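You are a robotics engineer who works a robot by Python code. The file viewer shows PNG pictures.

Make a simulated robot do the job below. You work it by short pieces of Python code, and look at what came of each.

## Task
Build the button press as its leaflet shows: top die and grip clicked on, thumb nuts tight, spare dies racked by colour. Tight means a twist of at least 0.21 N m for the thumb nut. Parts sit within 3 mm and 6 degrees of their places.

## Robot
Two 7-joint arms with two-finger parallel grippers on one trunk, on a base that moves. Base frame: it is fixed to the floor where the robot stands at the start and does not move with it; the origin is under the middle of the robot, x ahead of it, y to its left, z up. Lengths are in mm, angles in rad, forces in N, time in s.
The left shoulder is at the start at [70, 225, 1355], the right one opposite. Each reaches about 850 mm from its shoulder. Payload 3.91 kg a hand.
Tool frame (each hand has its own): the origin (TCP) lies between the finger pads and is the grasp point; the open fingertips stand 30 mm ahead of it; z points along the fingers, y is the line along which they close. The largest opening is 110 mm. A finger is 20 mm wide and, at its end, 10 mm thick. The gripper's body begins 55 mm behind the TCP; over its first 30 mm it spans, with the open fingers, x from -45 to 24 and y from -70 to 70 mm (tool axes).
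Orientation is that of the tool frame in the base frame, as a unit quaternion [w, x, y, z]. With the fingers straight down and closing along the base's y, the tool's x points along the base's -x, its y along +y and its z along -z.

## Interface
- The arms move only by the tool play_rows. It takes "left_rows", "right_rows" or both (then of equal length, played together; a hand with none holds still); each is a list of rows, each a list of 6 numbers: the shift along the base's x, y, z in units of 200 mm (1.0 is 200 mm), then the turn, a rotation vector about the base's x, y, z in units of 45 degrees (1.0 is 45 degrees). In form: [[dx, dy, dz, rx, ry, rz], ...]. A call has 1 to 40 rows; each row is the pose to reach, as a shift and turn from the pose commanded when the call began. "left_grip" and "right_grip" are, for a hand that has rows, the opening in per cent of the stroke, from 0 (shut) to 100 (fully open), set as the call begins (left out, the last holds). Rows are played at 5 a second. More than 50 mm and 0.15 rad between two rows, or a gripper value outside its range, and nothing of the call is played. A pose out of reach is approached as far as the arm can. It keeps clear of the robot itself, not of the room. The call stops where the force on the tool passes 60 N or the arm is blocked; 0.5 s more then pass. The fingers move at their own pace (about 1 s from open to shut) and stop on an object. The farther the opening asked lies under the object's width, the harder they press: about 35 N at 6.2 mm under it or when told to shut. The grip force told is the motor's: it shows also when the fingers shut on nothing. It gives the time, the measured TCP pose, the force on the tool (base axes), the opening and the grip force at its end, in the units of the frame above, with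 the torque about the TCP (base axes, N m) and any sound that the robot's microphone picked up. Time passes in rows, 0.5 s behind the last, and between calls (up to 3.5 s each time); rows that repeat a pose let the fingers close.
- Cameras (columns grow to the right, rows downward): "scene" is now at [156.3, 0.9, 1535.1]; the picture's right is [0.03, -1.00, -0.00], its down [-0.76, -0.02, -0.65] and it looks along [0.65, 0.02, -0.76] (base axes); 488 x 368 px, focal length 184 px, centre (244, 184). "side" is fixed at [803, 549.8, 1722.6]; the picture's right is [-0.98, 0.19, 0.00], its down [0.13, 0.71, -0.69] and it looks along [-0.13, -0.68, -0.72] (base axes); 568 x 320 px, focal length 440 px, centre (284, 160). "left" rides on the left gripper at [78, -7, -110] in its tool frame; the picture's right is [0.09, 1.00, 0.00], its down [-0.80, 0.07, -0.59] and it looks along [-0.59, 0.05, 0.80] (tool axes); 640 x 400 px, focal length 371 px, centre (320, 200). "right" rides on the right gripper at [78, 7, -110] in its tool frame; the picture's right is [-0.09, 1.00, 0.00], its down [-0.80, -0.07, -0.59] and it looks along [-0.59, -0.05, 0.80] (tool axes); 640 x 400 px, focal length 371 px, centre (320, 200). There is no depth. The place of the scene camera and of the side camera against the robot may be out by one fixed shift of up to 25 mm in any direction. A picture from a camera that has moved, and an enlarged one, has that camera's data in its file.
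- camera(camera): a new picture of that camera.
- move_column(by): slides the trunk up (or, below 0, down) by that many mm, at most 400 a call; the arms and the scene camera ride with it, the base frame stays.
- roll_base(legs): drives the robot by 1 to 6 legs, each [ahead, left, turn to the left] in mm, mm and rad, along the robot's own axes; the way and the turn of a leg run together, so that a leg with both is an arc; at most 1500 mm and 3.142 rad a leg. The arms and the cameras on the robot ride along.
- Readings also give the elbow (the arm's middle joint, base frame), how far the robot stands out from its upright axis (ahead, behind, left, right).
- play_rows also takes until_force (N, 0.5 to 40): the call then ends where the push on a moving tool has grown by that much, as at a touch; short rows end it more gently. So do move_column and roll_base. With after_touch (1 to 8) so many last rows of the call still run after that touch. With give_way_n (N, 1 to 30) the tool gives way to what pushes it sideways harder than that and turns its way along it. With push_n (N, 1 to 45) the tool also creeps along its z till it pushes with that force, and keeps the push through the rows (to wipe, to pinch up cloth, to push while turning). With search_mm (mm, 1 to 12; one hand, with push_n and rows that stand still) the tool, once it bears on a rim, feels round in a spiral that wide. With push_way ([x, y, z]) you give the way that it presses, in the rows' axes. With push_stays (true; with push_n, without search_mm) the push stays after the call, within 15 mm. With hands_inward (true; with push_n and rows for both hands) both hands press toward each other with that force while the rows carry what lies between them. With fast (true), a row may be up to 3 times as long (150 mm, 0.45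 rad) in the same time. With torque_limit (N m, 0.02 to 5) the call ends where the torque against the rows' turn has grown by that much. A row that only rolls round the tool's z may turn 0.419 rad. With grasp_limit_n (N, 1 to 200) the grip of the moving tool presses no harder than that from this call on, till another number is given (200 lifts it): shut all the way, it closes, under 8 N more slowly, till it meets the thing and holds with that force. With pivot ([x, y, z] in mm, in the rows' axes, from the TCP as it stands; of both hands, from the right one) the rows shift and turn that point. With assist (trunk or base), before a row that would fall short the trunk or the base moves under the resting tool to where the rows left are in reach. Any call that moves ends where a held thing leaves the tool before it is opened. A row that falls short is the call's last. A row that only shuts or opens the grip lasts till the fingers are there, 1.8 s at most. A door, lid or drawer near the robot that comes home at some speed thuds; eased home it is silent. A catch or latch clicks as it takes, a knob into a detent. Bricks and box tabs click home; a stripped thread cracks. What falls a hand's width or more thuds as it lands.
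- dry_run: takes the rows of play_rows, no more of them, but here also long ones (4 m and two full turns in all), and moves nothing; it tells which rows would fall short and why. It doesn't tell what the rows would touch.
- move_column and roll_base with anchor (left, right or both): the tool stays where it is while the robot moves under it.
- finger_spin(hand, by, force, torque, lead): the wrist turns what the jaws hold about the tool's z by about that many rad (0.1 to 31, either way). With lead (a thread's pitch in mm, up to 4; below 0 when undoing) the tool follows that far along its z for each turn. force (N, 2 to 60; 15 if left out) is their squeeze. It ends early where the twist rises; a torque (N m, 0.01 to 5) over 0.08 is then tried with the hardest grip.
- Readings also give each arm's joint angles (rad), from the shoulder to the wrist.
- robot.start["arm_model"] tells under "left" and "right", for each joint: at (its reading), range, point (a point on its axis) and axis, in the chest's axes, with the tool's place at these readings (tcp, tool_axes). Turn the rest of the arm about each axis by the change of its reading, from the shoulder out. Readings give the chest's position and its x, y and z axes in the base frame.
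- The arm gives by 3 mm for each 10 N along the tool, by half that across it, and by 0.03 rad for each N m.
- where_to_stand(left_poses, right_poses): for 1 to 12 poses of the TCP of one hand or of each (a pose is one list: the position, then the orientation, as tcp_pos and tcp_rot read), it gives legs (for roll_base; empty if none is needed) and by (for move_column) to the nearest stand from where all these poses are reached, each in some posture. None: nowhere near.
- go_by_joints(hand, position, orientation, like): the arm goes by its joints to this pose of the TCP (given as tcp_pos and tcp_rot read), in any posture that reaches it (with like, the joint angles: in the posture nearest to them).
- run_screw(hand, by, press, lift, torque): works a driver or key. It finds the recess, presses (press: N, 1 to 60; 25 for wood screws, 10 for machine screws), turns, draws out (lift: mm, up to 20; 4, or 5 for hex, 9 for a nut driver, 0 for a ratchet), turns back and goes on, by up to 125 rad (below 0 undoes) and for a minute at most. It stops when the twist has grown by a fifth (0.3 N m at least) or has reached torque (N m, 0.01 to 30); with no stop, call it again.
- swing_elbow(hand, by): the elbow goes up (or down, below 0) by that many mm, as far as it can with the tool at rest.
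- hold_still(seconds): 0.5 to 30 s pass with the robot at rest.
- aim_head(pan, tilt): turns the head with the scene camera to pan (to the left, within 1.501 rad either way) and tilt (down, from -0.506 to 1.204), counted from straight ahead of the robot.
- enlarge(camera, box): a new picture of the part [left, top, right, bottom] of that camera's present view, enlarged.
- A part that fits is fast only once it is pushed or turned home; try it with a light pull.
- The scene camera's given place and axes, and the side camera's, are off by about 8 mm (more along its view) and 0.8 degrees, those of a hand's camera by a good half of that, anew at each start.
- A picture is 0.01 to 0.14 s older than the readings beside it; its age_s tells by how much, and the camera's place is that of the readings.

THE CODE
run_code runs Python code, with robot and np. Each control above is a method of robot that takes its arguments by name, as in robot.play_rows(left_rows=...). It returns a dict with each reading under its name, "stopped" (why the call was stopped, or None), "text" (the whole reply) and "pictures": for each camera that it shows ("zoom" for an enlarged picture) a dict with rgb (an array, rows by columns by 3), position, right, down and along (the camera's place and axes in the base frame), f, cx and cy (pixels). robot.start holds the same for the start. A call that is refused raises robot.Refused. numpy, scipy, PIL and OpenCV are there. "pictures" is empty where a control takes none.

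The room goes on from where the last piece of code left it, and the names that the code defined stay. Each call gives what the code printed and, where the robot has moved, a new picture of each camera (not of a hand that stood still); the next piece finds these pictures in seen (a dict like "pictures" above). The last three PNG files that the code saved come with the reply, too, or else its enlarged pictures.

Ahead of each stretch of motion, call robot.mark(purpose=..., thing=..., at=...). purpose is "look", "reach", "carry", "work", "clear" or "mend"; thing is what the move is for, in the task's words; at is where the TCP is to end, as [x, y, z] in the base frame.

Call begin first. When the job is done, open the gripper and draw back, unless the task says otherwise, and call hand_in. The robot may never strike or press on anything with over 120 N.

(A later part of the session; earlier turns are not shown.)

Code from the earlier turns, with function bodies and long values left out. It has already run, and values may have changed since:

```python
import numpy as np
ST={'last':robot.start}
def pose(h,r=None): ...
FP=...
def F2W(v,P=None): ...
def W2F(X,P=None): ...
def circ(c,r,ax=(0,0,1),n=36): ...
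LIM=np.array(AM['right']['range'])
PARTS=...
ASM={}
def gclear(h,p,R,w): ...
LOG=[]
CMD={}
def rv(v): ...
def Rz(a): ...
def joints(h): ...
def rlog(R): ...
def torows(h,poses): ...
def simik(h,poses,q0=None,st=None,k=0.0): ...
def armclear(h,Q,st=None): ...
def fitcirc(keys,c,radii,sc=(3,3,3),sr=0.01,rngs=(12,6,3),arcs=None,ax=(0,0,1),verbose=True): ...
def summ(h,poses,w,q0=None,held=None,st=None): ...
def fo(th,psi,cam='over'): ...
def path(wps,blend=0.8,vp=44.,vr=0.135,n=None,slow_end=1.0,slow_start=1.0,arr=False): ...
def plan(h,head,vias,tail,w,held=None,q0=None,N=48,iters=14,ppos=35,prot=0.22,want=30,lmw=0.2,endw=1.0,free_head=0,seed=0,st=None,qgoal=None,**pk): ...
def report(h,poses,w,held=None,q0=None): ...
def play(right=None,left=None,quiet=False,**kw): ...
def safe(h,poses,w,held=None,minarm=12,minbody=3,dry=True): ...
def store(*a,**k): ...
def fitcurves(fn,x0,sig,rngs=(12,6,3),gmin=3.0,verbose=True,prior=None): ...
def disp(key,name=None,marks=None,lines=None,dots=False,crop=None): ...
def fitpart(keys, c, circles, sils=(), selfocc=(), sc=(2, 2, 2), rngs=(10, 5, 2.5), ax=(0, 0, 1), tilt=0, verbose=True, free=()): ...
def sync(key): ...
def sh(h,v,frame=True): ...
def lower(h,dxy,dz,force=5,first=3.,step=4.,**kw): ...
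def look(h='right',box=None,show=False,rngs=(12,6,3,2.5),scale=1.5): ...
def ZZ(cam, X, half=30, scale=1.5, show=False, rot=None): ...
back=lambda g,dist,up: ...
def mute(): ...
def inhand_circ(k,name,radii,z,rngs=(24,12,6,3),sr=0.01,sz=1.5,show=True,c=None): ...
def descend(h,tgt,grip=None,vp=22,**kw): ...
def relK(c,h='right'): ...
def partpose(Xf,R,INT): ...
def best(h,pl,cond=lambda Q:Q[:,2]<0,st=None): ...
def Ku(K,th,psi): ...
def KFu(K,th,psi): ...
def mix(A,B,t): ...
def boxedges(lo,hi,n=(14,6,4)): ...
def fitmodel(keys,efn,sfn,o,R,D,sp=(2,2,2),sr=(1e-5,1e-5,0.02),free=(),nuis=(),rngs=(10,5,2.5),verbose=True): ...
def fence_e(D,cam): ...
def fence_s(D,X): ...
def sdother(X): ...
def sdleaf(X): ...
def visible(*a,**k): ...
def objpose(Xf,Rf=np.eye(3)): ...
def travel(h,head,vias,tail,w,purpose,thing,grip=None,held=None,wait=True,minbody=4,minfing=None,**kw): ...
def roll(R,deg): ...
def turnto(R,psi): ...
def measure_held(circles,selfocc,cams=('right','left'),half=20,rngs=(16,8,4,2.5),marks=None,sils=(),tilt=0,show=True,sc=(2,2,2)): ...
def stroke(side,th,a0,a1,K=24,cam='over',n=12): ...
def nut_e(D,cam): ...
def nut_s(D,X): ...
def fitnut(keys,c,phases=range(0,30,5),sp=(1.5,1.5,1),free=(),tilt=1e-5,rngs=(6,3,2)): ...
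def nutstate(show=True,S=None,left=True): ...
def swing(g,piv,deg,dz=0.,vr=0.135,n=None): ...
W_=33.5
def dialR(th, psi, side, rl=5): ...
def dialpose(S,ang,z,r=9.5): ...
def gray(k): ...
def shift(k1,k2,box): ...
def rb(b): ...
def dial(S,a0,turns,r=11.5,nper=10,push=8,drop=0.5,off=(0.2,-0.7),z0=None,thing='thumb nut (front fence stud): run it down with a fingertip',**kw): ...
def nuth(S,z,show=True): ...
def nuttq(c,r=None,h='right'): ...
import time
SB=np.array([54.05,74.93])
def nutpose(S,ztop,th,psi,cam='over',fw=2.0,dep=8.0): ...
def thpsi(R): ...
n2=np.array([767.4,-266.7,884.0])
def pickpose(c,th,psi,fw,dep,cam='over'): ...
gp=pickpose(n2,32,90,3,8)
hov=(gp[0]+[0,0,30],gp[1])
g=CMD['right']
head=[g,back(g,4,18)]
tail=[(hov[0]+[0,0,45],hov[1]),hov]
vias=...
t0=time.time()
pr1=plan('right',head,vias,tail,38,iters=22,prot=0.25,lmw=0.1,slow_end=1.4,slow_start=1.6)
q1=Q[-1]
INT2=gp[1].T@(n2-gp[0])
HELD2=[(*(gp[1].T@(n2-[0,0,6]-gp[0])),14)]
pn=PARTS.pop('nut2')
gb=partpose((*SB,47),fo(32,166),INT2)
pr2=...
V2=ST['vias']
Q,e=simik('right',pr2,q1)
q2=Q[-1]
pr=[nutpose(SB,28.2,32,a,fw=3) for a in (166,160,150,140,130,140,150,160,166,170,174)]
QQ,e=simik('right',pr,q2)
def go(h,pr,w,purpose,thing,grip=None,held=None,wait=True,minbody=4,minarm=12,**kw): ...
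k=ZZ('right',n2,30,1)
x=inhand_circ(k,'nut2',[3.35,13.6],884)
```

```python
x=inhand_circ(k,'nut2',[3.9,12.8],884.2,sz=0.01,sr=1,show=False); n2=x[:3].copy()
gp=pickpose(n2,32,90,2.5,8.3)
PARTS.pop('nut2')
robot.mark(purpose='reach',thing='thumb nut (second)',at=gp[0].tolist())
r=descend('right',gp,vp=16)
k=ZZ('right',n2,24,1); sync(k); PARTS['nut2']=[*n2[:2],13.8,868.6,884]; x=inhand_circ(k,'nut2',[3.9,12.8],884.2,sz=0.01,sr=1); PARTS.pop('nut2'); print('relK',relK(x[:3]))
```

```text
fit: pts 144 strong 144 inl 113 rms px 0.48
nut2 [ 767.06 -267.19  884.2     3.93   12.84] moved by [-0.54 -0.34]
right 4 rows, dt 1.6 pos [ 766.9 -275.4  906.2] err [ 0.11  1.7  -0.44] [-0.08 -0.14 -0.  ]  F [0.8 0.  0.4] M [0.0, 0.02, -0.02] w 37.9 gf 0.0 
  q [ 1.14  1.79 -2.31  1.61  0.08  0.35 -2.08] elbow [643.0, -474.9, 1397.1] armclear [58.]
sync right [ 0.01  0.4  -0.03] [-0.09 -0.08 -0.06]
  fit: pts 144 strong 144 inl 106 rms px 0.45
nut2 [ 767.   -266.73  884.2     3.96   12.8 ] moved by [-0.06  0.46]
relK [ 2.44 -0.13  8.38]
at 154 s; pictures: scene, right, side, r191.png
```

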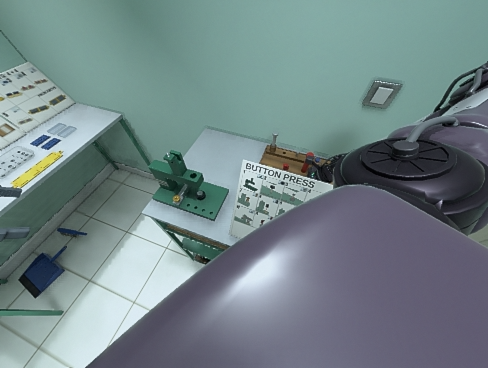

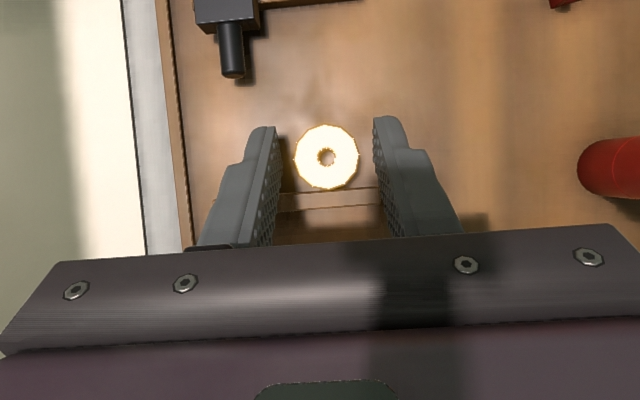

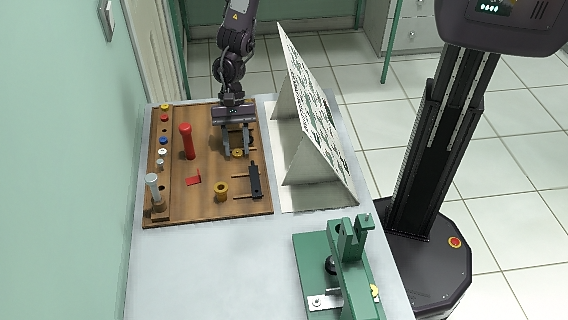

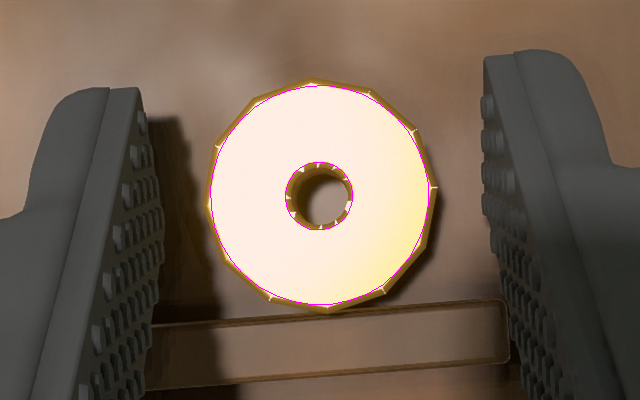

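```python
p,R=CMD['right']; INT=R.T@(x[:3]-p); INT[1]=0; INAX=R.T@np.array([0,0,1.]); HELD=[(*(INT-6*INAX),14)]; print(INT)
gb=partpose((*SB,46),turnto(R,166),INT); g=CMD['right']
pr=plan('right',[g,(g[0]+[0,0,30],g[1])],V2,[(gb[0]+[18,-2,22],gb[1]),gb],27,HELD,iters=10,ppos=15,prot=0.1,lmw=0.15,slow_end=1.5,slow_start=1.6)
r=go('right',pr,27,'carry','thumb nut (second)',grip=0,held=HELD)
kr=nutstate(S=SB)
```

```text
[-3.5   0.   24.17]
cost 10.4 {'n': 16, 'err': 0.0, 'arm': 41, 'at': 12, 'lm': 0.2, 'j': 7, 'lat': 13, 'dq': 0.26, 'qend': array([ 1.33,  0.35, -2.3 ,  0.44, -0.7 ,  1.11, -2.76]), 'el': array([ 596.,  -87., 1305.])}
body[leaf,frame,parts,room] [65. 20. 44. 63.] fing [70. 17. 10.  7.] held [74.  1.  1. -4.]
right 17 rows, dt 5.3 pos [668.8 173.4 952.5] err [ 2.43 -1.95  0.75] [-0.18 -0.11  0.1 ]  F [-1.  -0.2  0.1] M [-0.02, -0.01, 0.0] w 26.0 gf 34.8 
  q [ 1.37  0.38 -2.28  0.52 -0.7   1.07 -2.77] elbow [609.0, -94.8, 1315.4] armclear [59.]
  posture off plan by 0.08
  fit: pts 45 strong 45 inl 40 rms px 0.48
   ('right', 44) [0.16 0.52 0.86] [-0.02  0.01 -0.02]
sync right [ 2.64 -1.83 -0.35] [-0.22 -0.12  0.12]
nut by hand [57.03 72.87 45.7 ] seen [57.01 72.61 45.7 ]
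at 159 s; pictures: scene, right, side, r193.png, l194.png
```

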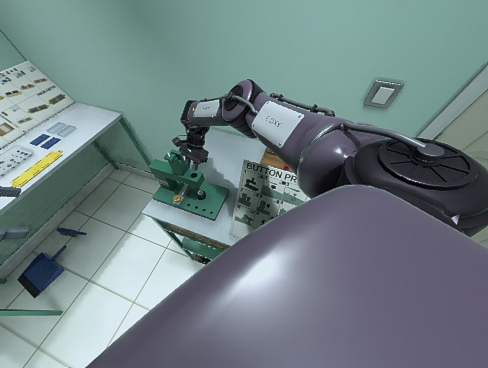

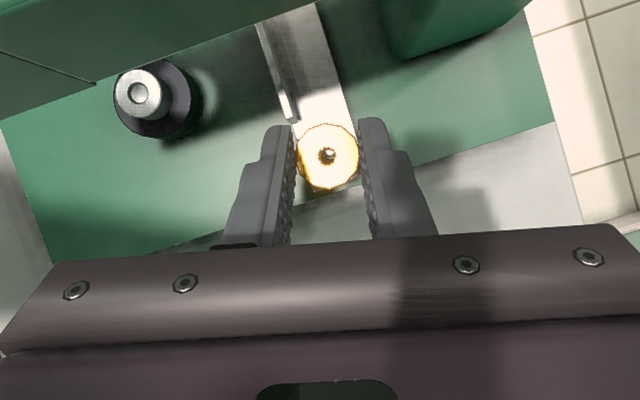

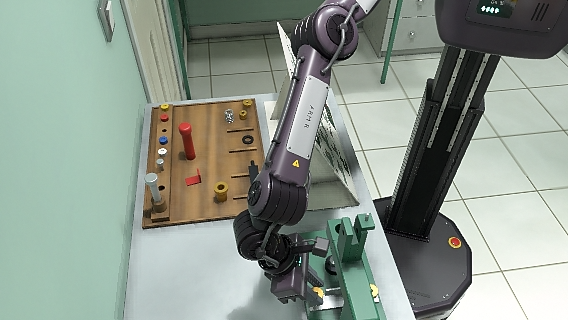

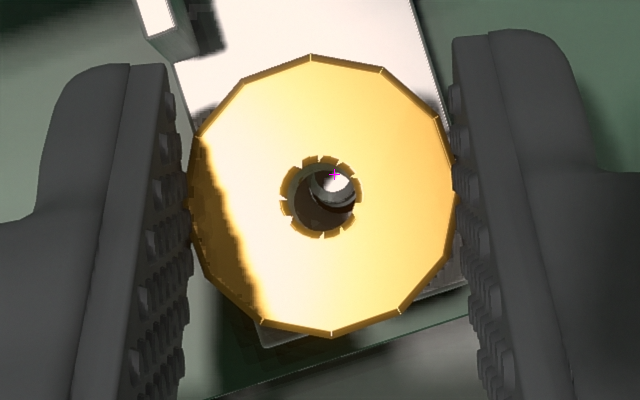

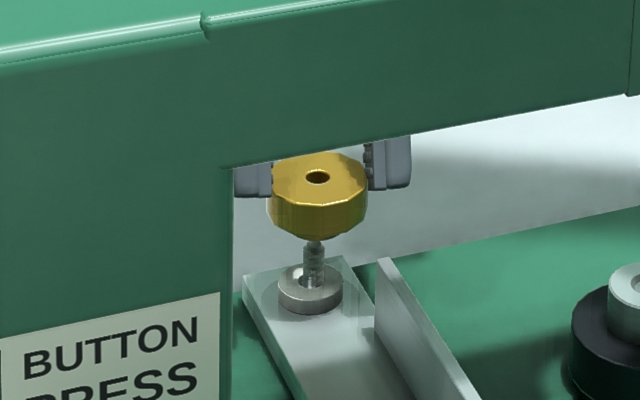

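```python
robot.mark(purpose='carry',thing='thumb nut (second)',at=(CMD['right'][0]+[-2.9,2.3,-10]).tolist())
r=lower('right',(-2.95,2.25),11.5,force=5,first=2.0,step=3.2)
kr=nutstate(S=SB)
```

```text
right 4 rows, dt 1.7 pos [666.1 175.8 941.2] err [-0.26  0.14  1.22] [ 0.04 -0.12 -0.03]  F [ 1.8  1.9 -1.5] M [0.01, -0.03, -0.02] w 25.4 gf 34.7 
  q [ 1.34  0.36 -2.29  0.49 -0.68  1.07 -2.75] elbow [600.7, -91.8, 1306.6] armclear [59.]
  went [ -3.22   2.38 -10.28]
  fit: pts 36 strong 36 inl 30 rms px 0.5
   ('right', 45) [-0.45  0.55 -0.11] [-0.01 -0.04 -0.04]
sync right [-0.56 -0.74  0.62] [ 0.05 -0.11 -0.04]
nut by hand [53.57 74.41 34.92] seen [52.9  74.19 34.92]
at 161 s; pictures: scene, right, side, r196.png, l197.png
```

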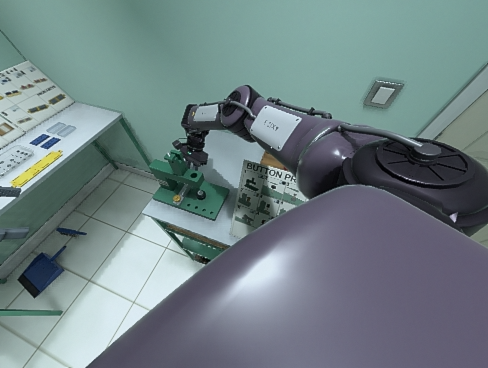

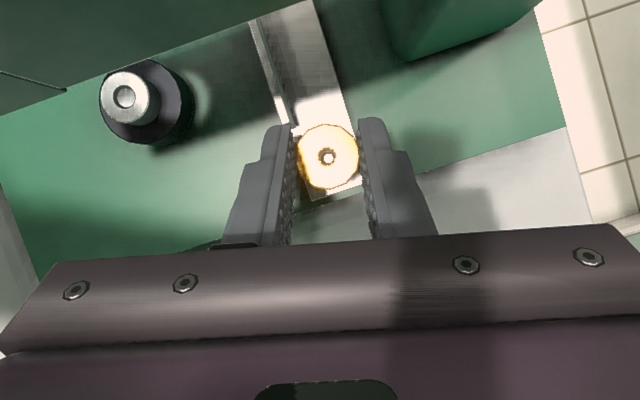

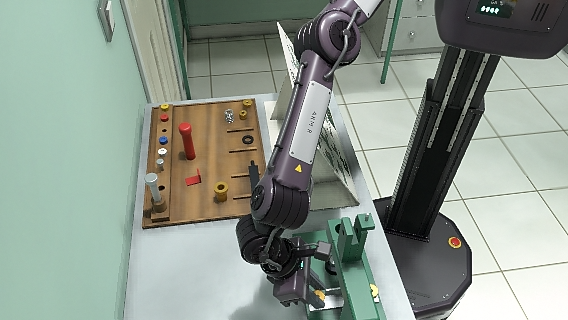

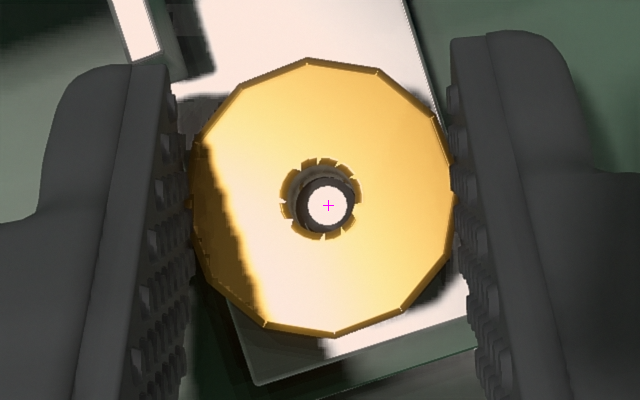

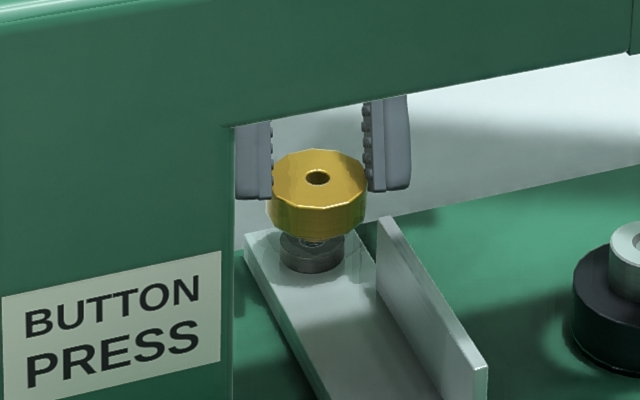

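```python
z=nuth(SB,35)
kk=ZZ('left',F2W((*SB,25)),22,1); kr=ZZ('right',F2W((*SB,33)),24,1); o,ph,D,R=fitnut([kk,kr],F2W((*SB,z)),tilt=0.03); print(W2F(o),ph,np.degrees(R[:2,2]))
cN=F2W((*SB,z)); g=CMD['right']
for d in (0,-10,-20,-30,-40):
    for dz in (0,-2,-3.5):
        p=swing(g,cN,d if d else -0.1,dz)[-1]; print(d,dz,gclear('right',*p,26)[1][1].round(1),gclear('right',*p,26)[0][1].round(),end=' | ')
    print()
for l in LOG:
    if 107<l[2]['t']<118: print(l[2]['t'],l[2]['right_ft_force'],l[2]['right_moment'],l[2]['right_gripper_width'],l[2]['stopped'])
print(LOG[-1][2]['text'][-300:])
```

```text
fit: pts 374 strong 351 inl 339 rms px 0.44
   ('left', 45) [-0.29  0.33  0.53] [-0.06 -0.04  0.04]
sync left [ 2.47 -0.42 -0.23] [ 0.05  0.04 -0.09]
nut top [54.06 74.89 33.03] phase 0.7
[53.4  74.56 33.19] 3.3016094436857073 [-2.03  0.07]
0 0 7.1 18.0 | 0 -2 5.7 18.0 | 0 -3.5 4.5 18.0 | 
-10 0 5.6 19.0 | -10 -2 3.9 19.0 | -10 -3.5 2.5 19.0 | 
-20 0 3.6 15.0 | -20 -2 1.7 15.0 | -20 -3.5 0.3 15.0 | 
-30 0 1.5 5.0 | -30 -2 0.0 5.0 | -30 -3.5 0.0 5.0 | 
-40 0 -0.0 -3.0 | -40 -2 -0.0 -3.0 | -40 -3.5 -0.0 -3.0 | 
107.8 [-0.1, -0.4, 0.8] [0.0, -0.02, -0.01] 26.9 stopped in row 7 (right hand): the force on the tool changed by as much as was asked; the commanded pose now lies on the row's line, as far along as the tool got
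110.6 [-1.2, -2.1, -5.5] [0.01, 0.08, -0.08] 26.9 None
114.1 [0.2, -0.4, 1.1] [-0.02, -0.02, 0.01] 34.0 None
116.9 [1.1, -2.1, 1.8] [-0.16, -0.06, -0.05] 26.9 None
, -0.698]
trunk travel left (down, up): [-881.0, 59.0]
robot x, y, heading: [166.0, -263.1, 1.125]
stands out: [687.0, 265.0, 488.0, 418.0]
chest position: [170.5, -258.0, 1384.6]
chest axes: [[0.4354, 0.9002, -0.0057], [-0.9003, 0.4354, 0.0003], [0.0027, 0.005, 1.0]]
head pan, tilt: [-0.798, 0.951]
at 161 s; pictures: l199.png
```

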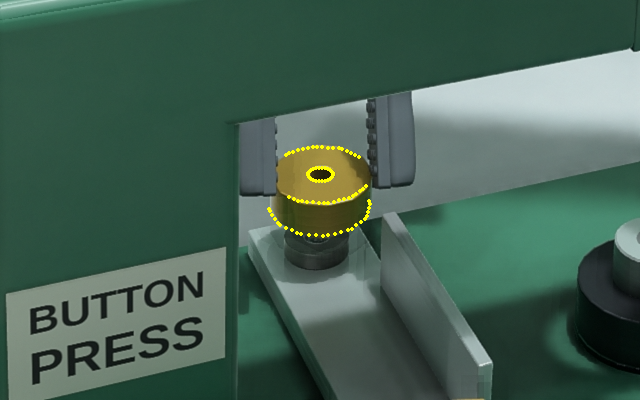

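```python
print(ST['last']['right_gripper_width'])
def dialR2(th,psi,wside,rl=5):
    # wside=+1: the finger toward the column works, -1: the other; the idle one hangs a little lower
    R=fo(th,psi); s=wside*np.sign((R[:,1]@Rz(FP['yaw']))[1]); f=np.r_[R[:2,2]/np.linalg.norm(R[:2,2]),0]
    for sg in(1,-1):
        R2=rv(f*np.radians(rl)*sg)@R
        if s*R2[2,1]>0: return R2,np.array([-9.6,s*(W_/2+0.3),29.4])
for wside in(1,-1):
  for th,psi in ((34,160),(36,155),(38,155),(38,150),(36,162)):
    Rd,WC=dialR2(th,psi,wside); pr=path([CMD['right'],dialpose(SB,90*wside,34)])+[dialpose(SB,90*wside-36*i,28.6,r=12.5) for i in range(11)]
    s=summ('right',pr,33.5); g_=[gclear('right',*p,33.5) for p in pr[-11:]]
    print(wside,th,psi,thpsi(Rd),{k:s[k] for k in('err','arm','lm','j','dq')},'body',np.min([a[0][1] for a in g_]).round(),'fing',np.min([a[1][1] for a in g_]).round(1))
```

```text
25.4
1 34 160 (34, 153) {'err': 0.0, 'arm': 29, 'lm': 0.21, 'j': 7, 'dq': 0.18} body 0.0 fing 2.7
1 36 155 (36, 148) {'err': 0.0, 'arm': 26, 'lm': 0.26, 'j': 7, 'dq': 0.2} body 4.0 fing 0.8
1 38 155 (38, 149) {'err': 0.0, 'arm': 26, 'lm': 0.25, 'j': 7, 'dq': 0.2} body 9.0 fing 1.0
1 38 150 (38, 144) {'err': 0.0, 'arm': 25, 'lm': 0.26, 'j': 7, 'dq': 0.18} body 2.0 fing 0.3
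1 36 162 (36, 155) {'err': 0.0, 'arm': 29, 'lm': 0.18, 'j': 7, 'dq': 0.14} body 8.0 fing 3.5
-1 34 160 (34, 167) {'err': 253.5, 'arm': -8, 'lm': 0.0, 'j': 4, 'dq': 0.91} body 27.0 fing 2.3
-1 36 155 (36, 162) {'err': 271.3, 'arm': -15, 'lm': 0.0, 'j': 4, 'dq': 0.43} body 27.0 fing 2.1
-1 38 155 (38, 161) {'err': 274.4, 'arm': -24, 'lm': 0.0, 'j': 4, 'dq': 0.54} body 30.0 fing 2.2
-1 38 150 (38, 156) {'err': 13.8, 'arm': 41, 'lm': 0.0, 'j': 4, 'dq': 0.36} body 26.0 fing 2.1
-1 36 162 (36, 169) {'err': 146.8, 'arm': 30, 'lm': 0.0, 'j': 3, 'dq': 0.56} body 31.0 fing 2.6
at 161 s; pictures: none, as the robot has not moved
```

```python
for wside,opts in((1,((38,160),(38,164),(40,160),(40,164),(42,160),(37,166))),(-1,((34,145),(36,145),(38,145),(36,140),(38,140),(40,140),(34,148)))):
  for th,psi in opts:
    Rd,WC=dialR2(th,psi,wside); pr=path([CMD['right'],dialpose(SB,90*wside,34)])+[dialpose(SB,90*wside-36*i,33-0.22*i,r=12.5) for i in range(21)]
    s=summ('right',pr,33.5); g_=[gclear('right',*p,33.5) for p in pr[-11:]]; Q,e=simik('right',pr)
    print(wside,th,psi,thpsi(Rd),{k:s[k] for k in('err','arm','lm','j','dq')},'q4',Q[:,3].min().round(2),'body',np.min([a[0][1] for a in g_]).round(),'fing',np.min([a[1][1] for a in g_]).round(1))
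```

```text
1 38 160 (38, 154) {'err': 0.0, 'arm': 27, 'lm': 0.19, 'j': 7, 'dq': 0.15} q4 0.49 body 13.0 fing 3.3
1 38 164 (38, 158) {'err': 0.0, 'arm': 28, 'lm': 0.16, 'j': 7, 'dq': 0.1} q4 0.47 body 15.0 fing 4.4
1 40 160 (40, 154) {'err': 0.0, 'arm': 25, 'lm': 0.19, 'j': 7, 'dq': 0.15} q4 0.48 body 18.0 fing 3.4
1 40 164 (40, 158) {'err': 0.0, 'arm': 27, 'lm': 0.15, 'j': 7, 'dq': 0.1} q4 0.45 body 21.0 fing 4.7
1 42 160 (42, 154) {'err': 0.0, 'arm': 24, 'lm': 0.18, 'j': 7, 'dq': 0.14} q4 0.47 body 22.0 fing 3.7
1 37 166 (37, 159) {'err': 0.0, 'arm': 30, 'lm': 0.14, 'j': 7, 'dq': 0.09} q4 0.46 body 14.0 fing 4.9
-1 34 145 (34, 152) {'err': 0.0, 'arm': 39, 'lm': 0.17, 'j': 4, 'dq': 0.1} q4 0.21 body 18.0 fing 2.6
-1 36 145 (36, 152) {'err': 0.0, 'arm': 37, 'lm': 0.16, 'j': 4, 'dq': 0.11} q4 0.19 body 20.0 fing 2.6
-1 38 145 (38, 151) {'err': 0.0, 'arm': 34, 'lm': 0.14, 'j': 4, 'dq': 0.13} q4 0.17 body 23.0 fing 2.6
-1 36 140 (36, 147) {'err': 0.0, 'arm': 25, 'lm': 0.27, 'j': 4, 'dq': 0.12} q4 0.31 body 17.0 fing 2.0
-1 38 140 (38, 146) {'err': 0.0, 'arm': 24, 'lm': 0.26, 'j': 4, 'dq': 0.12} q4 0.29 body 19.0 fing 2.0
-1 40 140 (40, 146) {'err': 0.0, 'arm': 22, 'lm': 0.24, 'j': 4, 'dq': 0.13} q4 0.27 body 21.0 fing 2.0
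-1 34 148 (34, 155) {'err': 0.0, 'arm': 46, 'lm': 0.12, 'j': 4, 'dq': 0.14} q4 0.16 body 20.0 fing 3.0
at 161 s; pictures: none, as the robot has not moved
```

```python
Rd,WC=dialR2(39,162,1); g=CMD['right']; ASM['nutB']=(54.05,74.93,13.7,17,33.1)
e1=dialpose(SB,90,35.0,r=10.8); up=(g[0]+[0,0,11],g[1])
pr=[g]+path([g,up,(e1[0]+[0,0,1.5],e1[1]),e1],vp=9,vr=0.08,blend=0.4)
sk=ASM.pop('nutB'); print(summ('right',pr,33.5)); report('right',pr,33.5); ASM['nutB']=sk
print([W2F(p+R@WC).round(1) for p,R in pr])
robot.mark(purpose='work',thing='thumb nut (back fence stud): run it down with a fingertip',at=e1[0].tolist())
r=play(right=pr,right_grip=30.5)
k=look(box=[0,0,640,260]); print(W2F(CMD['right'][0]+CMD['right'][1]@WC))
z=nuth(SB,33); kr=ZZ('right',F2W((*SB,33)),24,1); disp(kr,marks=[CMD['right'][0]+CMD['right'][1]@WC,F2W((*SB,25))])
```

```text
{'n': 6, 'err': 0.0, 'arm': 31, 'at': 5, 'lm': 0.21, 'j': 7, 'lat': 5, 'dq': 0.1, 'qend': array([ 1.3 ,  0.52, -2.08,  0.62, -0.66,  0.99, -2.8 ]), 'el': array([ 629., -124., 1304.])}
body[leaf,frame,parts,room] [174.  18. 220.  97.] fing [206.   7. 247.  47.]
[array([60. , 90.4, 27.3]), array([60. , 90.4, 30.7]), array([59.3, 89.8, 37.3]), array([56.8, 88. , 37.3]), array([54.7, 86.3, 36.7]), array([54. , 85.7, 35. ])]
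right 6 rows, dt 2.6 pos [659.1 169.1 946.1] err [-2.    2.38  0.43] [0.16 0.25 0.05]  F [-0.1 -0.9  0.3] M [-0.05, 0.01, 0.0] w 33.1 gf 0.2 
  q [ 1.31  0.55 -2.06  0.69 -0.65  0.95 -2.78] elbow [635.7, -131.8, 1311.7] armclear [29.]
  fit: pts 28 strong 28 inl 28 rms px 0.44
   ('right', 46) [-0.68  1.21  0.59] [-0.02 -0.06 -0.06]
sync right [-1.24  0.39 -0.42] [0.01 0.18 0.05]
[52.46 86.33 34.65]
  fit: pts 364 strong 352 inl 337 rms px 0.45
   ('left', 46) [-0.31  0.39  0.7 ] [-0.06 -0.04  0.04]
sync left [ 0.   -0.46  0.11] [ 0. -0. -0.]
nut top [54.06 74.89 31.54] phase 4.2
at 163 s; pictures: scene, right, side, l204.png, r205.png
```

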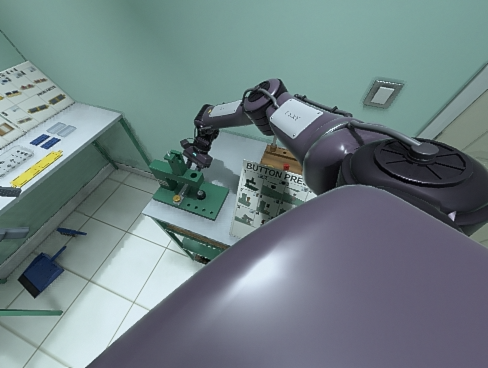

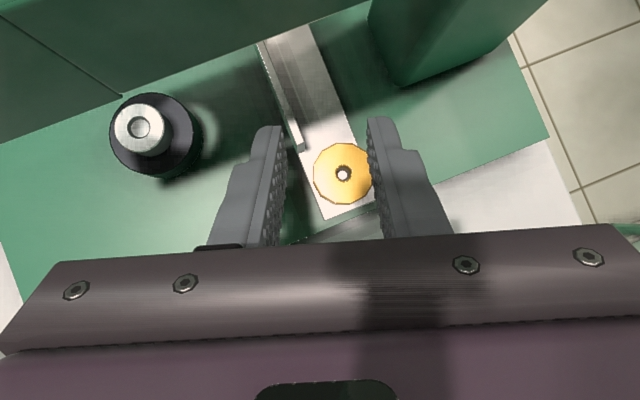

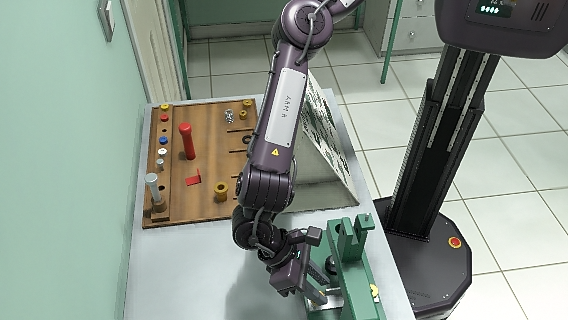

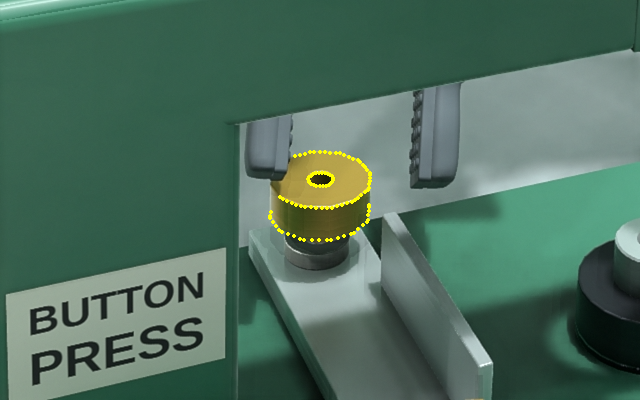

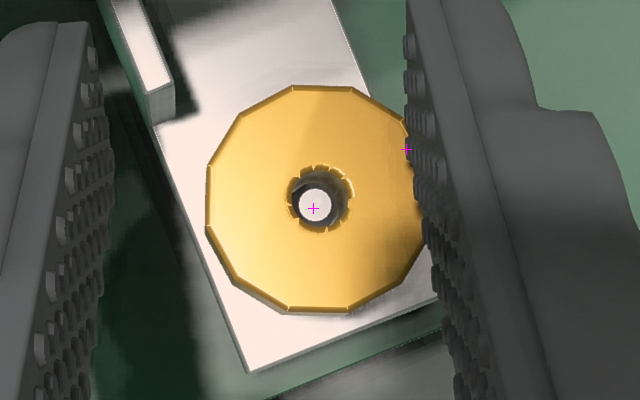

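```python
def dial(S,a0,turns,r=11.5,nper=10,push=8,drop=0.5,off=(0.2,-0.7),z0=None,touch=False,thing='thumb nut (back fence stud): run it down with a fingertip',**kw):
    z0=W2F(CMD['right'][0]+CMD['right'][1]@WC)[2] if z0 is None else z0; n=int(round(turns*nper)); S2=np.array(S)+off
    pr=[dialpose(S2,a0-360*(i+(0 if touch else 1))/nper,z0-drop*(i+1)/nper,r=r) for i in range(n)]
    s=summ('right',pr,33.5); assert s['err']<1 and s['arm']>15,s
    robot.mark(purpose='work',thing=thing,at=pr[-1][0].tolist())
    return play(right=pr,push_n=push,push_way=[0,0,-1],**kw)
ASM.pop('nutB')
r=dial(SB,90,40/9,nper=9,push=9,z0=31.6,drop=0.7,off=(0,-0.6),touch=True)
k=look(box=[0,0,640,260]); w_=W2F(CMD['right'][0]+CMD['right'][1]@WC); print(w_,np.degrees(np.arctan2(w_[1]-SB[1],w_[0]-SB[0])))
z=nuth(SB,28.5); kr=ZZ('right',F2W((*SB,30)),24,1); disp(kr,marks=[CMD['right'][0]+CMD['right'][1]@WC,F2W((*SB,25))])
```

```text
right 40 rows, dt 8.5 pos [670.3 152.9 939.2] err [-0.29  3.6   0.04] [1.04 0.24 0.1 ] reset F [-0.7  2.5  4.8] M [0.26, 0.06, -0.02] w 33.3 gf 2.0 
  q [ 1.31  0.59 -2.09  0.73 -0.59  0.96 -2.77] elbow [647.8, -142.8, 1309.0] armclear [33.]
  fit: pts 48 strong 42 inl 35 rms px 0.2
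   ('right', 47) [-0.37  1.28 -0.15] [-0.03 -0.04 -0.01]
sync right [ 0.35 -1.32  0.49] [-0.11 -0.02 -0.02]
[63.85 71.29 29.4 ] -20.382495072749432
  fit: pts 374 strong 362 inl 351 rms px 0.46
   ('left', 47) [-0.23  0.21  0.72] [-0.06 -0.02  0.05]
sync left [-0.43 -0.18  0.17] [ 0.03 -0.02  0.01]
nut top [54.07 74.9  28.54] phase 23.4
at 172 s; pictures: scene, right, side, l208.png, r209.png
```

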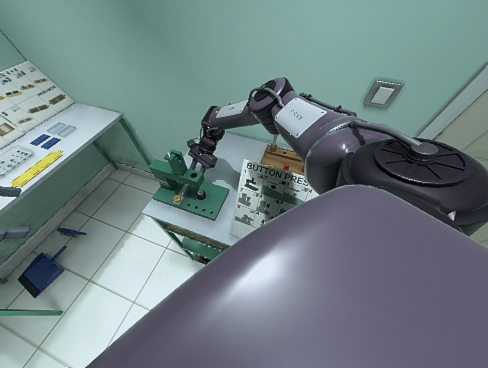

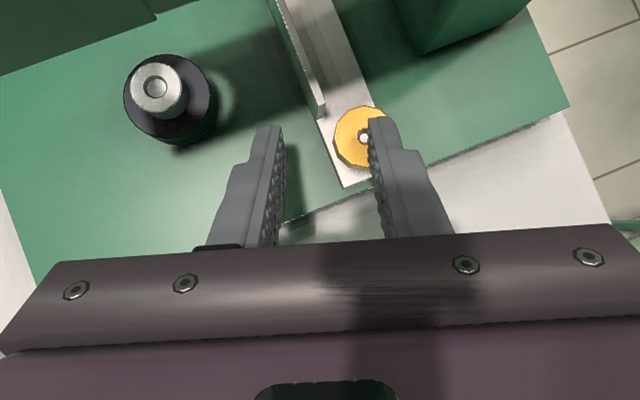

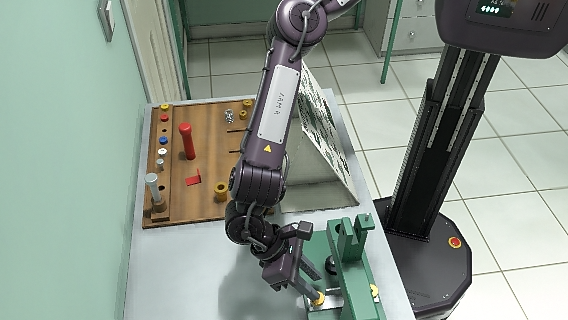

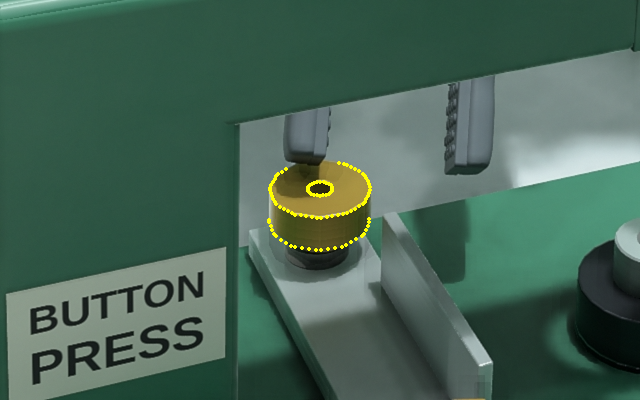

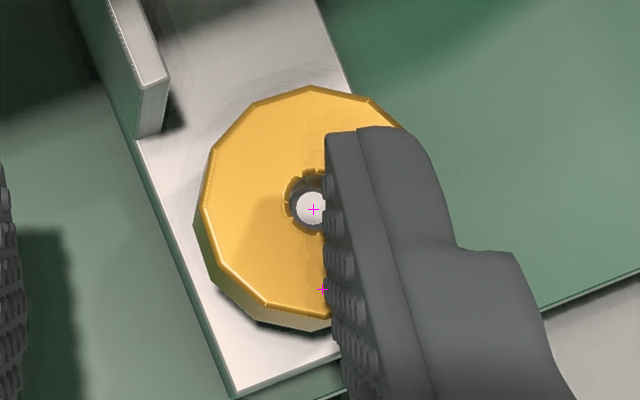

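```python
CMD['right']=sh('right',(0,-0.8,0))
r=dial(SB,-30,15/9,nper=9,push=16,drop=0.2,off=(0,-0.5))
k=look(box=[0,0,640,260]); w_=W2F(CMD['right'][0]+CMD['right'][1]@WC); print(w_,np.degrees(np.arctan2(w_[1]-SB[1],w_[0]-SB[0])))
z=nuth(SB,28.3); kr=ZZ('right',F2W((*SB,28)),24,1); o,ph,D,R=fitnut([kr],F2W((*SB,28.3)),sp=(1,1,0.1)); print(W2F(o),ph); disp(kr,dots=True,marks=[CMD['right'][0]+CMD['right'][1]@WC,F2W((*SB,25))])
```

```text
right 15 rows, dt 3.5 pos [660.9 158.3 940.3] err [-0.21 -8.62  0.56] [-0.9   0.54  0.07] reset F [ -4.  -19.8  20.2] M [0.01, 0.18, 0.17] w 30.4 gf 0.0 
  q [ 1.3   0.52 -2.13  0.65 -0.58  1.   -2.72] elbow [631.4, -124.0, 1304.4] armclear [30.]
  fit: pts 37 strong 37 inl 36 rms px 0.36
   ('right', 48) [-0.56  0.24  0.7 ] [-0.02 -0.06 -0.02]
sync right [-1.03 -0.8  -1.18] [-0.04 -0.03 -0.02]
[52.81 76.02 28.12] 138.48876214620478
  fit: pts 373 strong 362 inl 344 rms px 0.45
   ('left', 48) [-0.74  0.61  0.79] [-0.11 -0.09  0.02]
sync left [-2.08 -3.24  1.71] [ 0.15 -0.08  0.02]
nut top [54.07 74.9  28.05] phase 6.0
[53.75 75.07 28.31] 6.459561973913083
at 175 s; pictures: scene, right, side, l212.png, r213.png
```

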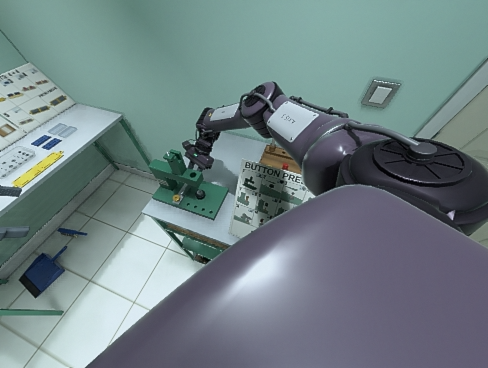

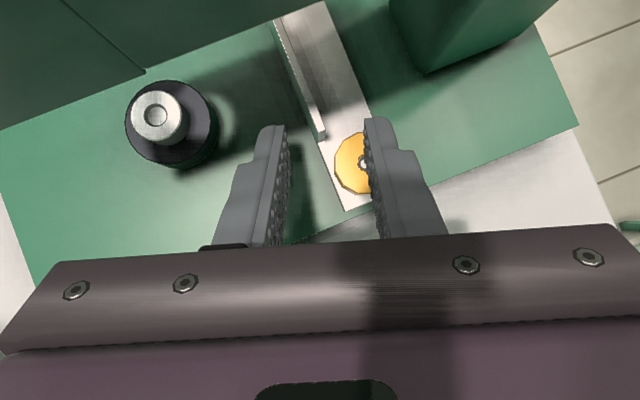

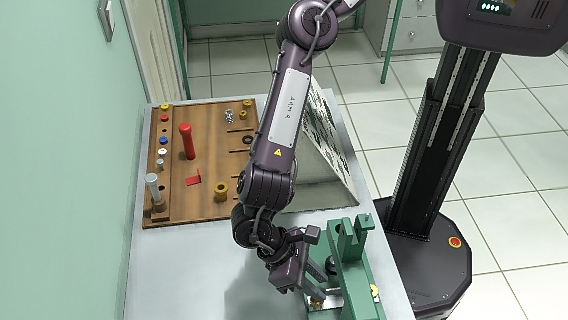

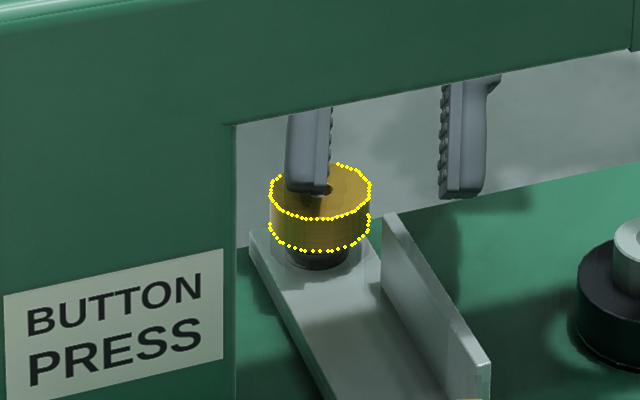

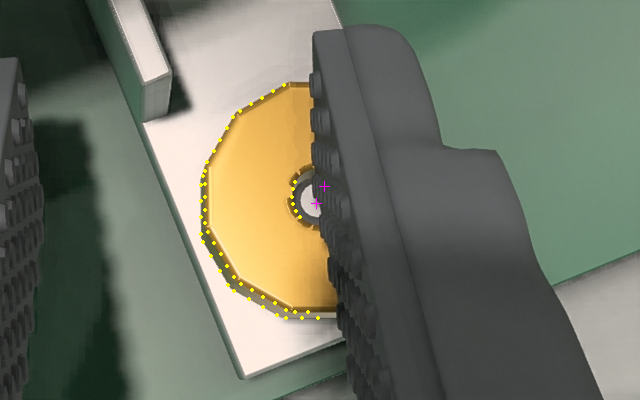

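```python
p,R=CMD['right']; wc=p+R@WC
# take the commanded pose to lie at the circle's end, 4.5 mm under the true one
CMD['right']=(p+F2W((54.05,85.0,23.7))-wc,R); g=CMD['right']
gB=nutpose(SB,28.1,32,169,fw=3.0,dep=8.5); up=(gB[0]+[0,0,14.5],gB[1])
pr=[(g[0]+[0,-2,4],R),(g[0]+[0,-1,8.5],R)]; pr+=path([pr[-1],(0.5*(pr[-1][0]+up[0])+[0,0,2],mix(R,up[1],0.5)),up],vp=10,vr=0.09,slow_start=0.5)
print([W2F(p+R@WC).round(1) for p,R in pr]); print(summ('right',pr,33.5)); report('right',pr,33.5)
robot.mark(purpose='reach',thing='thumb nut (back fence stud)',at=gB[0].tolist())
r=play(right=pr)
k=look(box=[0,0,640,260]); cN=F2W((*SB,28.1)); print('relK',relK(cN))
z=nuth(SB,28.1); kr=ZZ('right',F2W((*SB,28)),24,1); o,ph,D,R=fitnut([kr],F2W((*SB,28.1)),sp=(1,1,0.1)); print(W2F(o),ph); disp(kr,dots=True,marks=[F2W((*SB,25))])
```

```text
[array([54.1, 83. , 27.7]), array([54.1, 84. , 32.2]), array([56.5, 86.9, 34.7]), array([58.9, 89.7, 35.1]), array([60.2, 91.1, 34.8])]
{'n': 5, 'err': 0.0, 'arm': 31, 'at': 0, 'lm': 0.17, 'j': 3, 'lat': 4, 'dq': 0.1, 'qend': array([ 1.32,  0.32, -2.39,  0.41, -0.57,  1.19, -2.68]), 'el': array([ 591.,  -84., 1300.])}
body[leaf,frame,parts,room] [175.  20. 216.  90.] fing [206.   5. 243.  44.]
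right 5 rows, dt 1.5 pos [666.2 176.1 945.2] err [-0.9   0.37 -3.02] [ 0.35 -0.75 -0.11]  F [-0.5  0.1 -0.2] M [0.03, -0.04, 0.02] w 33.3 gf 0.1 
  q [ 1.36  0.37 -2.34  0.52 -0.61  1.09 -2.72] elbow [604.5, -91.6, 1313.0] armclear [60.]
  fit: pts 43 strong 42 inl 41 rms px 0.49
   ('right', 49) [1.26 0.49 0.58] [ 0.02  0.06 -0.02]
sync right [-0.56  0.21 -3.26] [ 0.32 -0.62 -0.14]
relK [ 2.66 -0.43 -2.36]
  fit: pts 375 strong 357 inl 336 rms px 0.45
   ('left', 49) [ 0.99 -0.24  0.35] [ 0.01  0.06 -0.03]
sync left [ 1.91  4.66 -2.64] [-0.2   0.11  0.12]
nut top [54.11 75.01 28.06] phase 7.1
[54.02 74.5  28.09] 5.272293263544304
at 177 s; pictures: scene, right, side, l216.png, r217.png
```

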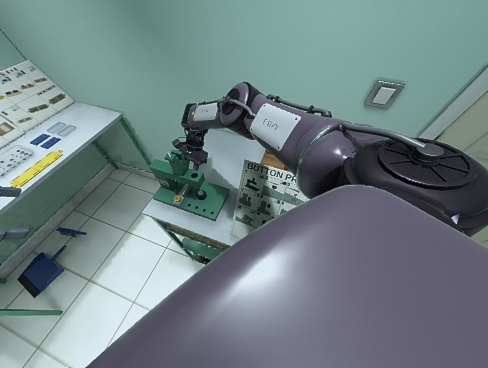

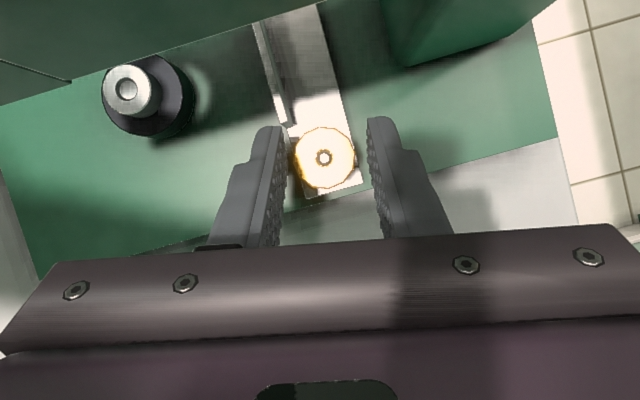

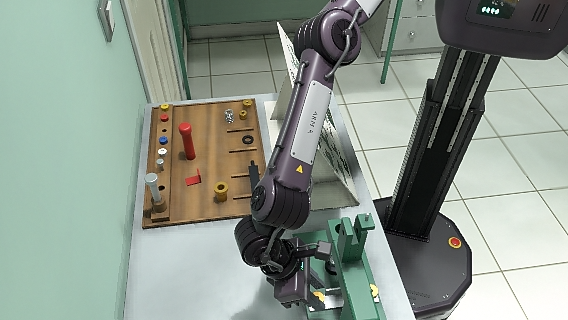

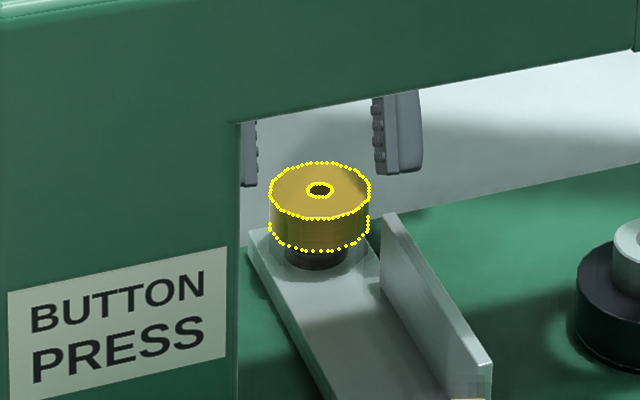

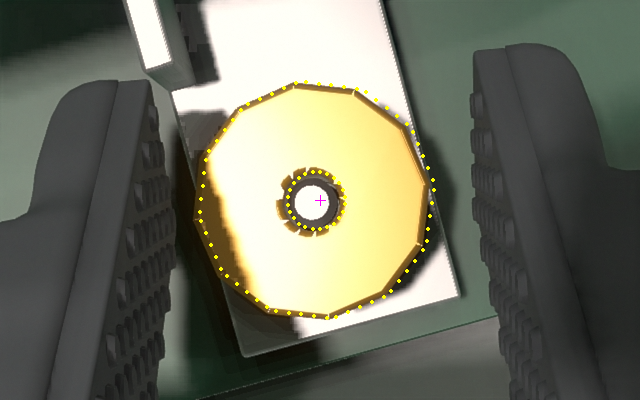

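```python
p,R=CMD['right']; CMD['right']=(p+1.0*R[:,1],R); gB=nutpose(SB,28.1,32,169,fw=2.5,dep=8.6)
r=play(right=path([CMD['right'],gB],vp=7),until_force=8)
k=look(box=[0,0,640,260]); print('relK',relK(cN)); kr=ZZ('right',F2W((*SB,28)),24,1); x=fitcirc(kr,F2W((*SB,25)),[2.2],sc=(2,2,0.01),sr=0.3,rngs=(12,6,3)); print('stud seen',W2F(x[:3]),x[3],'relK',relK(x[:3]+[0,0,3.1])); disp(kr,lines=[circ(x[:3],x[3])])
```

```text
right 3 rows, dt 1.8 pos [665.4 176.6 933.5] err [-1.21  0.76 -0.12] [-0.12  0.03  0.04]  F [ 0.  -0.1 -0.2] M [0.0, 0.01, 0.01] w 33.3 gf 0.1 
  q [ 1.31  0.33 -2.37  0.43 -0.56  1.15 -2.69] elbow [595.3, -89.6, 1296.8] armclear [58.]
  fit: pts 36 strong 36 inl 28 rms px 0.39
   ('right', 50) [0.34 1.64 0.18] [-0.09 -0.04  0.02]
sync right [-0.03 -1.25 -0.44] [-0.17 -0.07  0.  ]
relK [2.66 1.24 9.06]
  fit: pts 72 strong 72 inl 72 rms px 0.14
stud seen [53.59 75.52 25.  ] 2.0316526378898523 relK [3.23 1.73 9.06]
at 178 s; pictures: scene, right, side, r219.png
```

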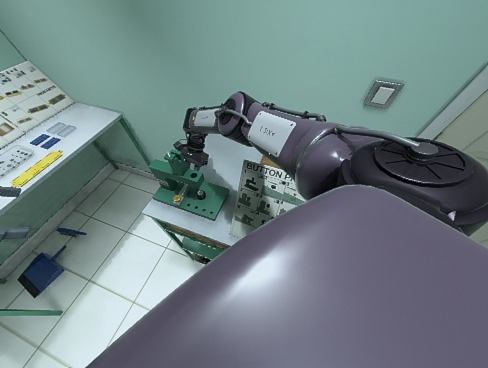

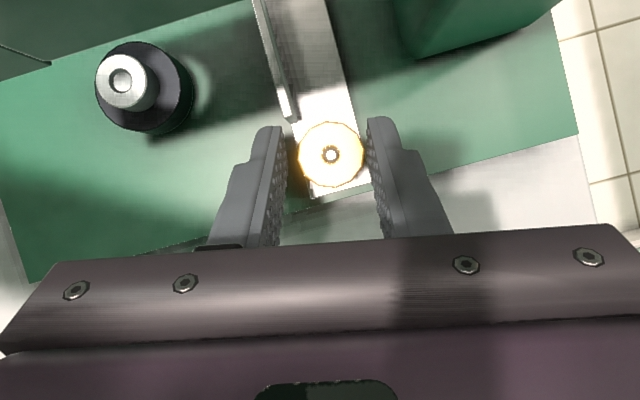

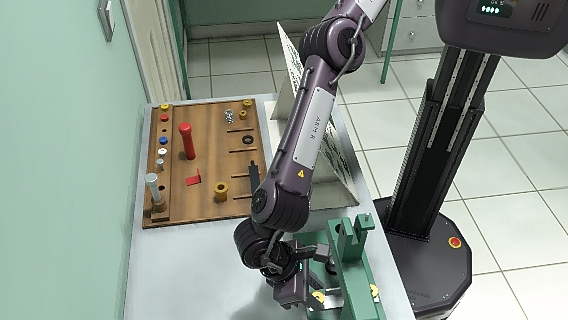

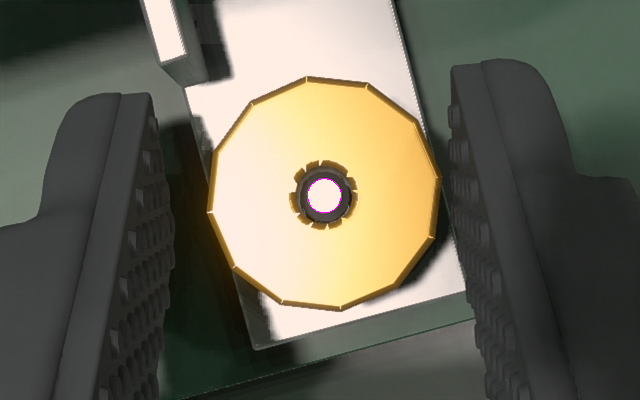

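```python
cN2=x[:3]+[0,0,3.1]; p,R=CMD['right']; g=(p+1.5*R[:,1]+[0,0,0.4],R); ph0=fitnut([kr],cN2,sp=(1,1,0.1))[1]
robot.mark(purpose='work',thing='thumb nut (back fence stud): tighten',at=g[0].tolist())
r=play(right=[g],right_grip=0); print('tq',nuttq(cN2))
CMD['right']=g; pr=swing(g,cN2,-15,n=7); pr+=[pr[-1]]; print(summ('right',pr,26)); report('right',pr,26)
r=play(right=pr,torque_limit=0.45); print('turned',np.degrees(rlog(pose('right')[1]@g[1].T)),'tq',nuttq(cN2))
k=look(box=[0,0,640,260]); print('relK',relK(cN)); kr2=ZZ('right',F2W((*SB,28)),24,1,show=False)
o,ph,D,R=fitnut([kr2],cN,sp=(1,1,0.1)); print(W2F(o),ph0,ph); disp(kr2,dots=True)
```

```text
right 1 rows, dt 0.6 pos [667.6 177.8 935. ] err [0.81 1.67 1.43] [-0.02  0.07  0.19]  F [-0.3  1.1  1.2] M [-0.05, 0.03, -0.03] w 25.6 gf 35.0 
  q [ 1.3   0.31 -2.39  0.4  -0.55  1.18 -2.67] elbow [590.6, -87.0, 1294.6] armclear [58.]
tq -0.0192647914614796
{'n': 8, 'err': 0.0, 'arm': 39, 'at': 7, 'lm': 0.17, 'j': 3, 'lat': 0, 'dq': 0.06, 'qend': array([ 1.31,  0.48, -2.11,  0.62, -0.69,  0.87, -2.62]), 'el': array([ 622., -114., 1305.])}
body[leaf,frame,parts,room] [178.  20. 228.  96.] fing [220.   1. 257.  39.]
right 8 rows, dt 1.8 pos [667.1 174.3 934.7] err [1.3  0.75 1.13] [0.23 0.18 3.65] reset F [2.4 2.3 0.3] M [0.01, 0.16, -0.15] w 25.0 gf 34.7 
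  q [ 1.34  0.47 -2.16  0.64 -0.66  0.91 -2.64] elbow [624.2, -114.4, 1307.7] armclear [43.]
  >> stopped in row 7 (right hand): the torque grew by the amount asked; the commanded pose is now the measured one ['stopped in row 7 (right hand): the torque grew by the amount asked; the commanded pose is now the measured one']
turned [  0.2    0.21 -11.35] tq -0.11527767416712893
  fit: pts 32 strong 32 inl 22 rms px 0.45
   ('right', 52) [-0.15  0.62  0.22] [-0.03 -0.02 -0.03]
sync right [-0.23 -0.78 -0.01] [ 0.01 -0.04  0.04]
relK [3.41 0.08 7.51]
[53.88 74.91 28.13] 6.443804777165577 28.48889398145952
at 181 s; pictures: scene, right, side, r221.png
```

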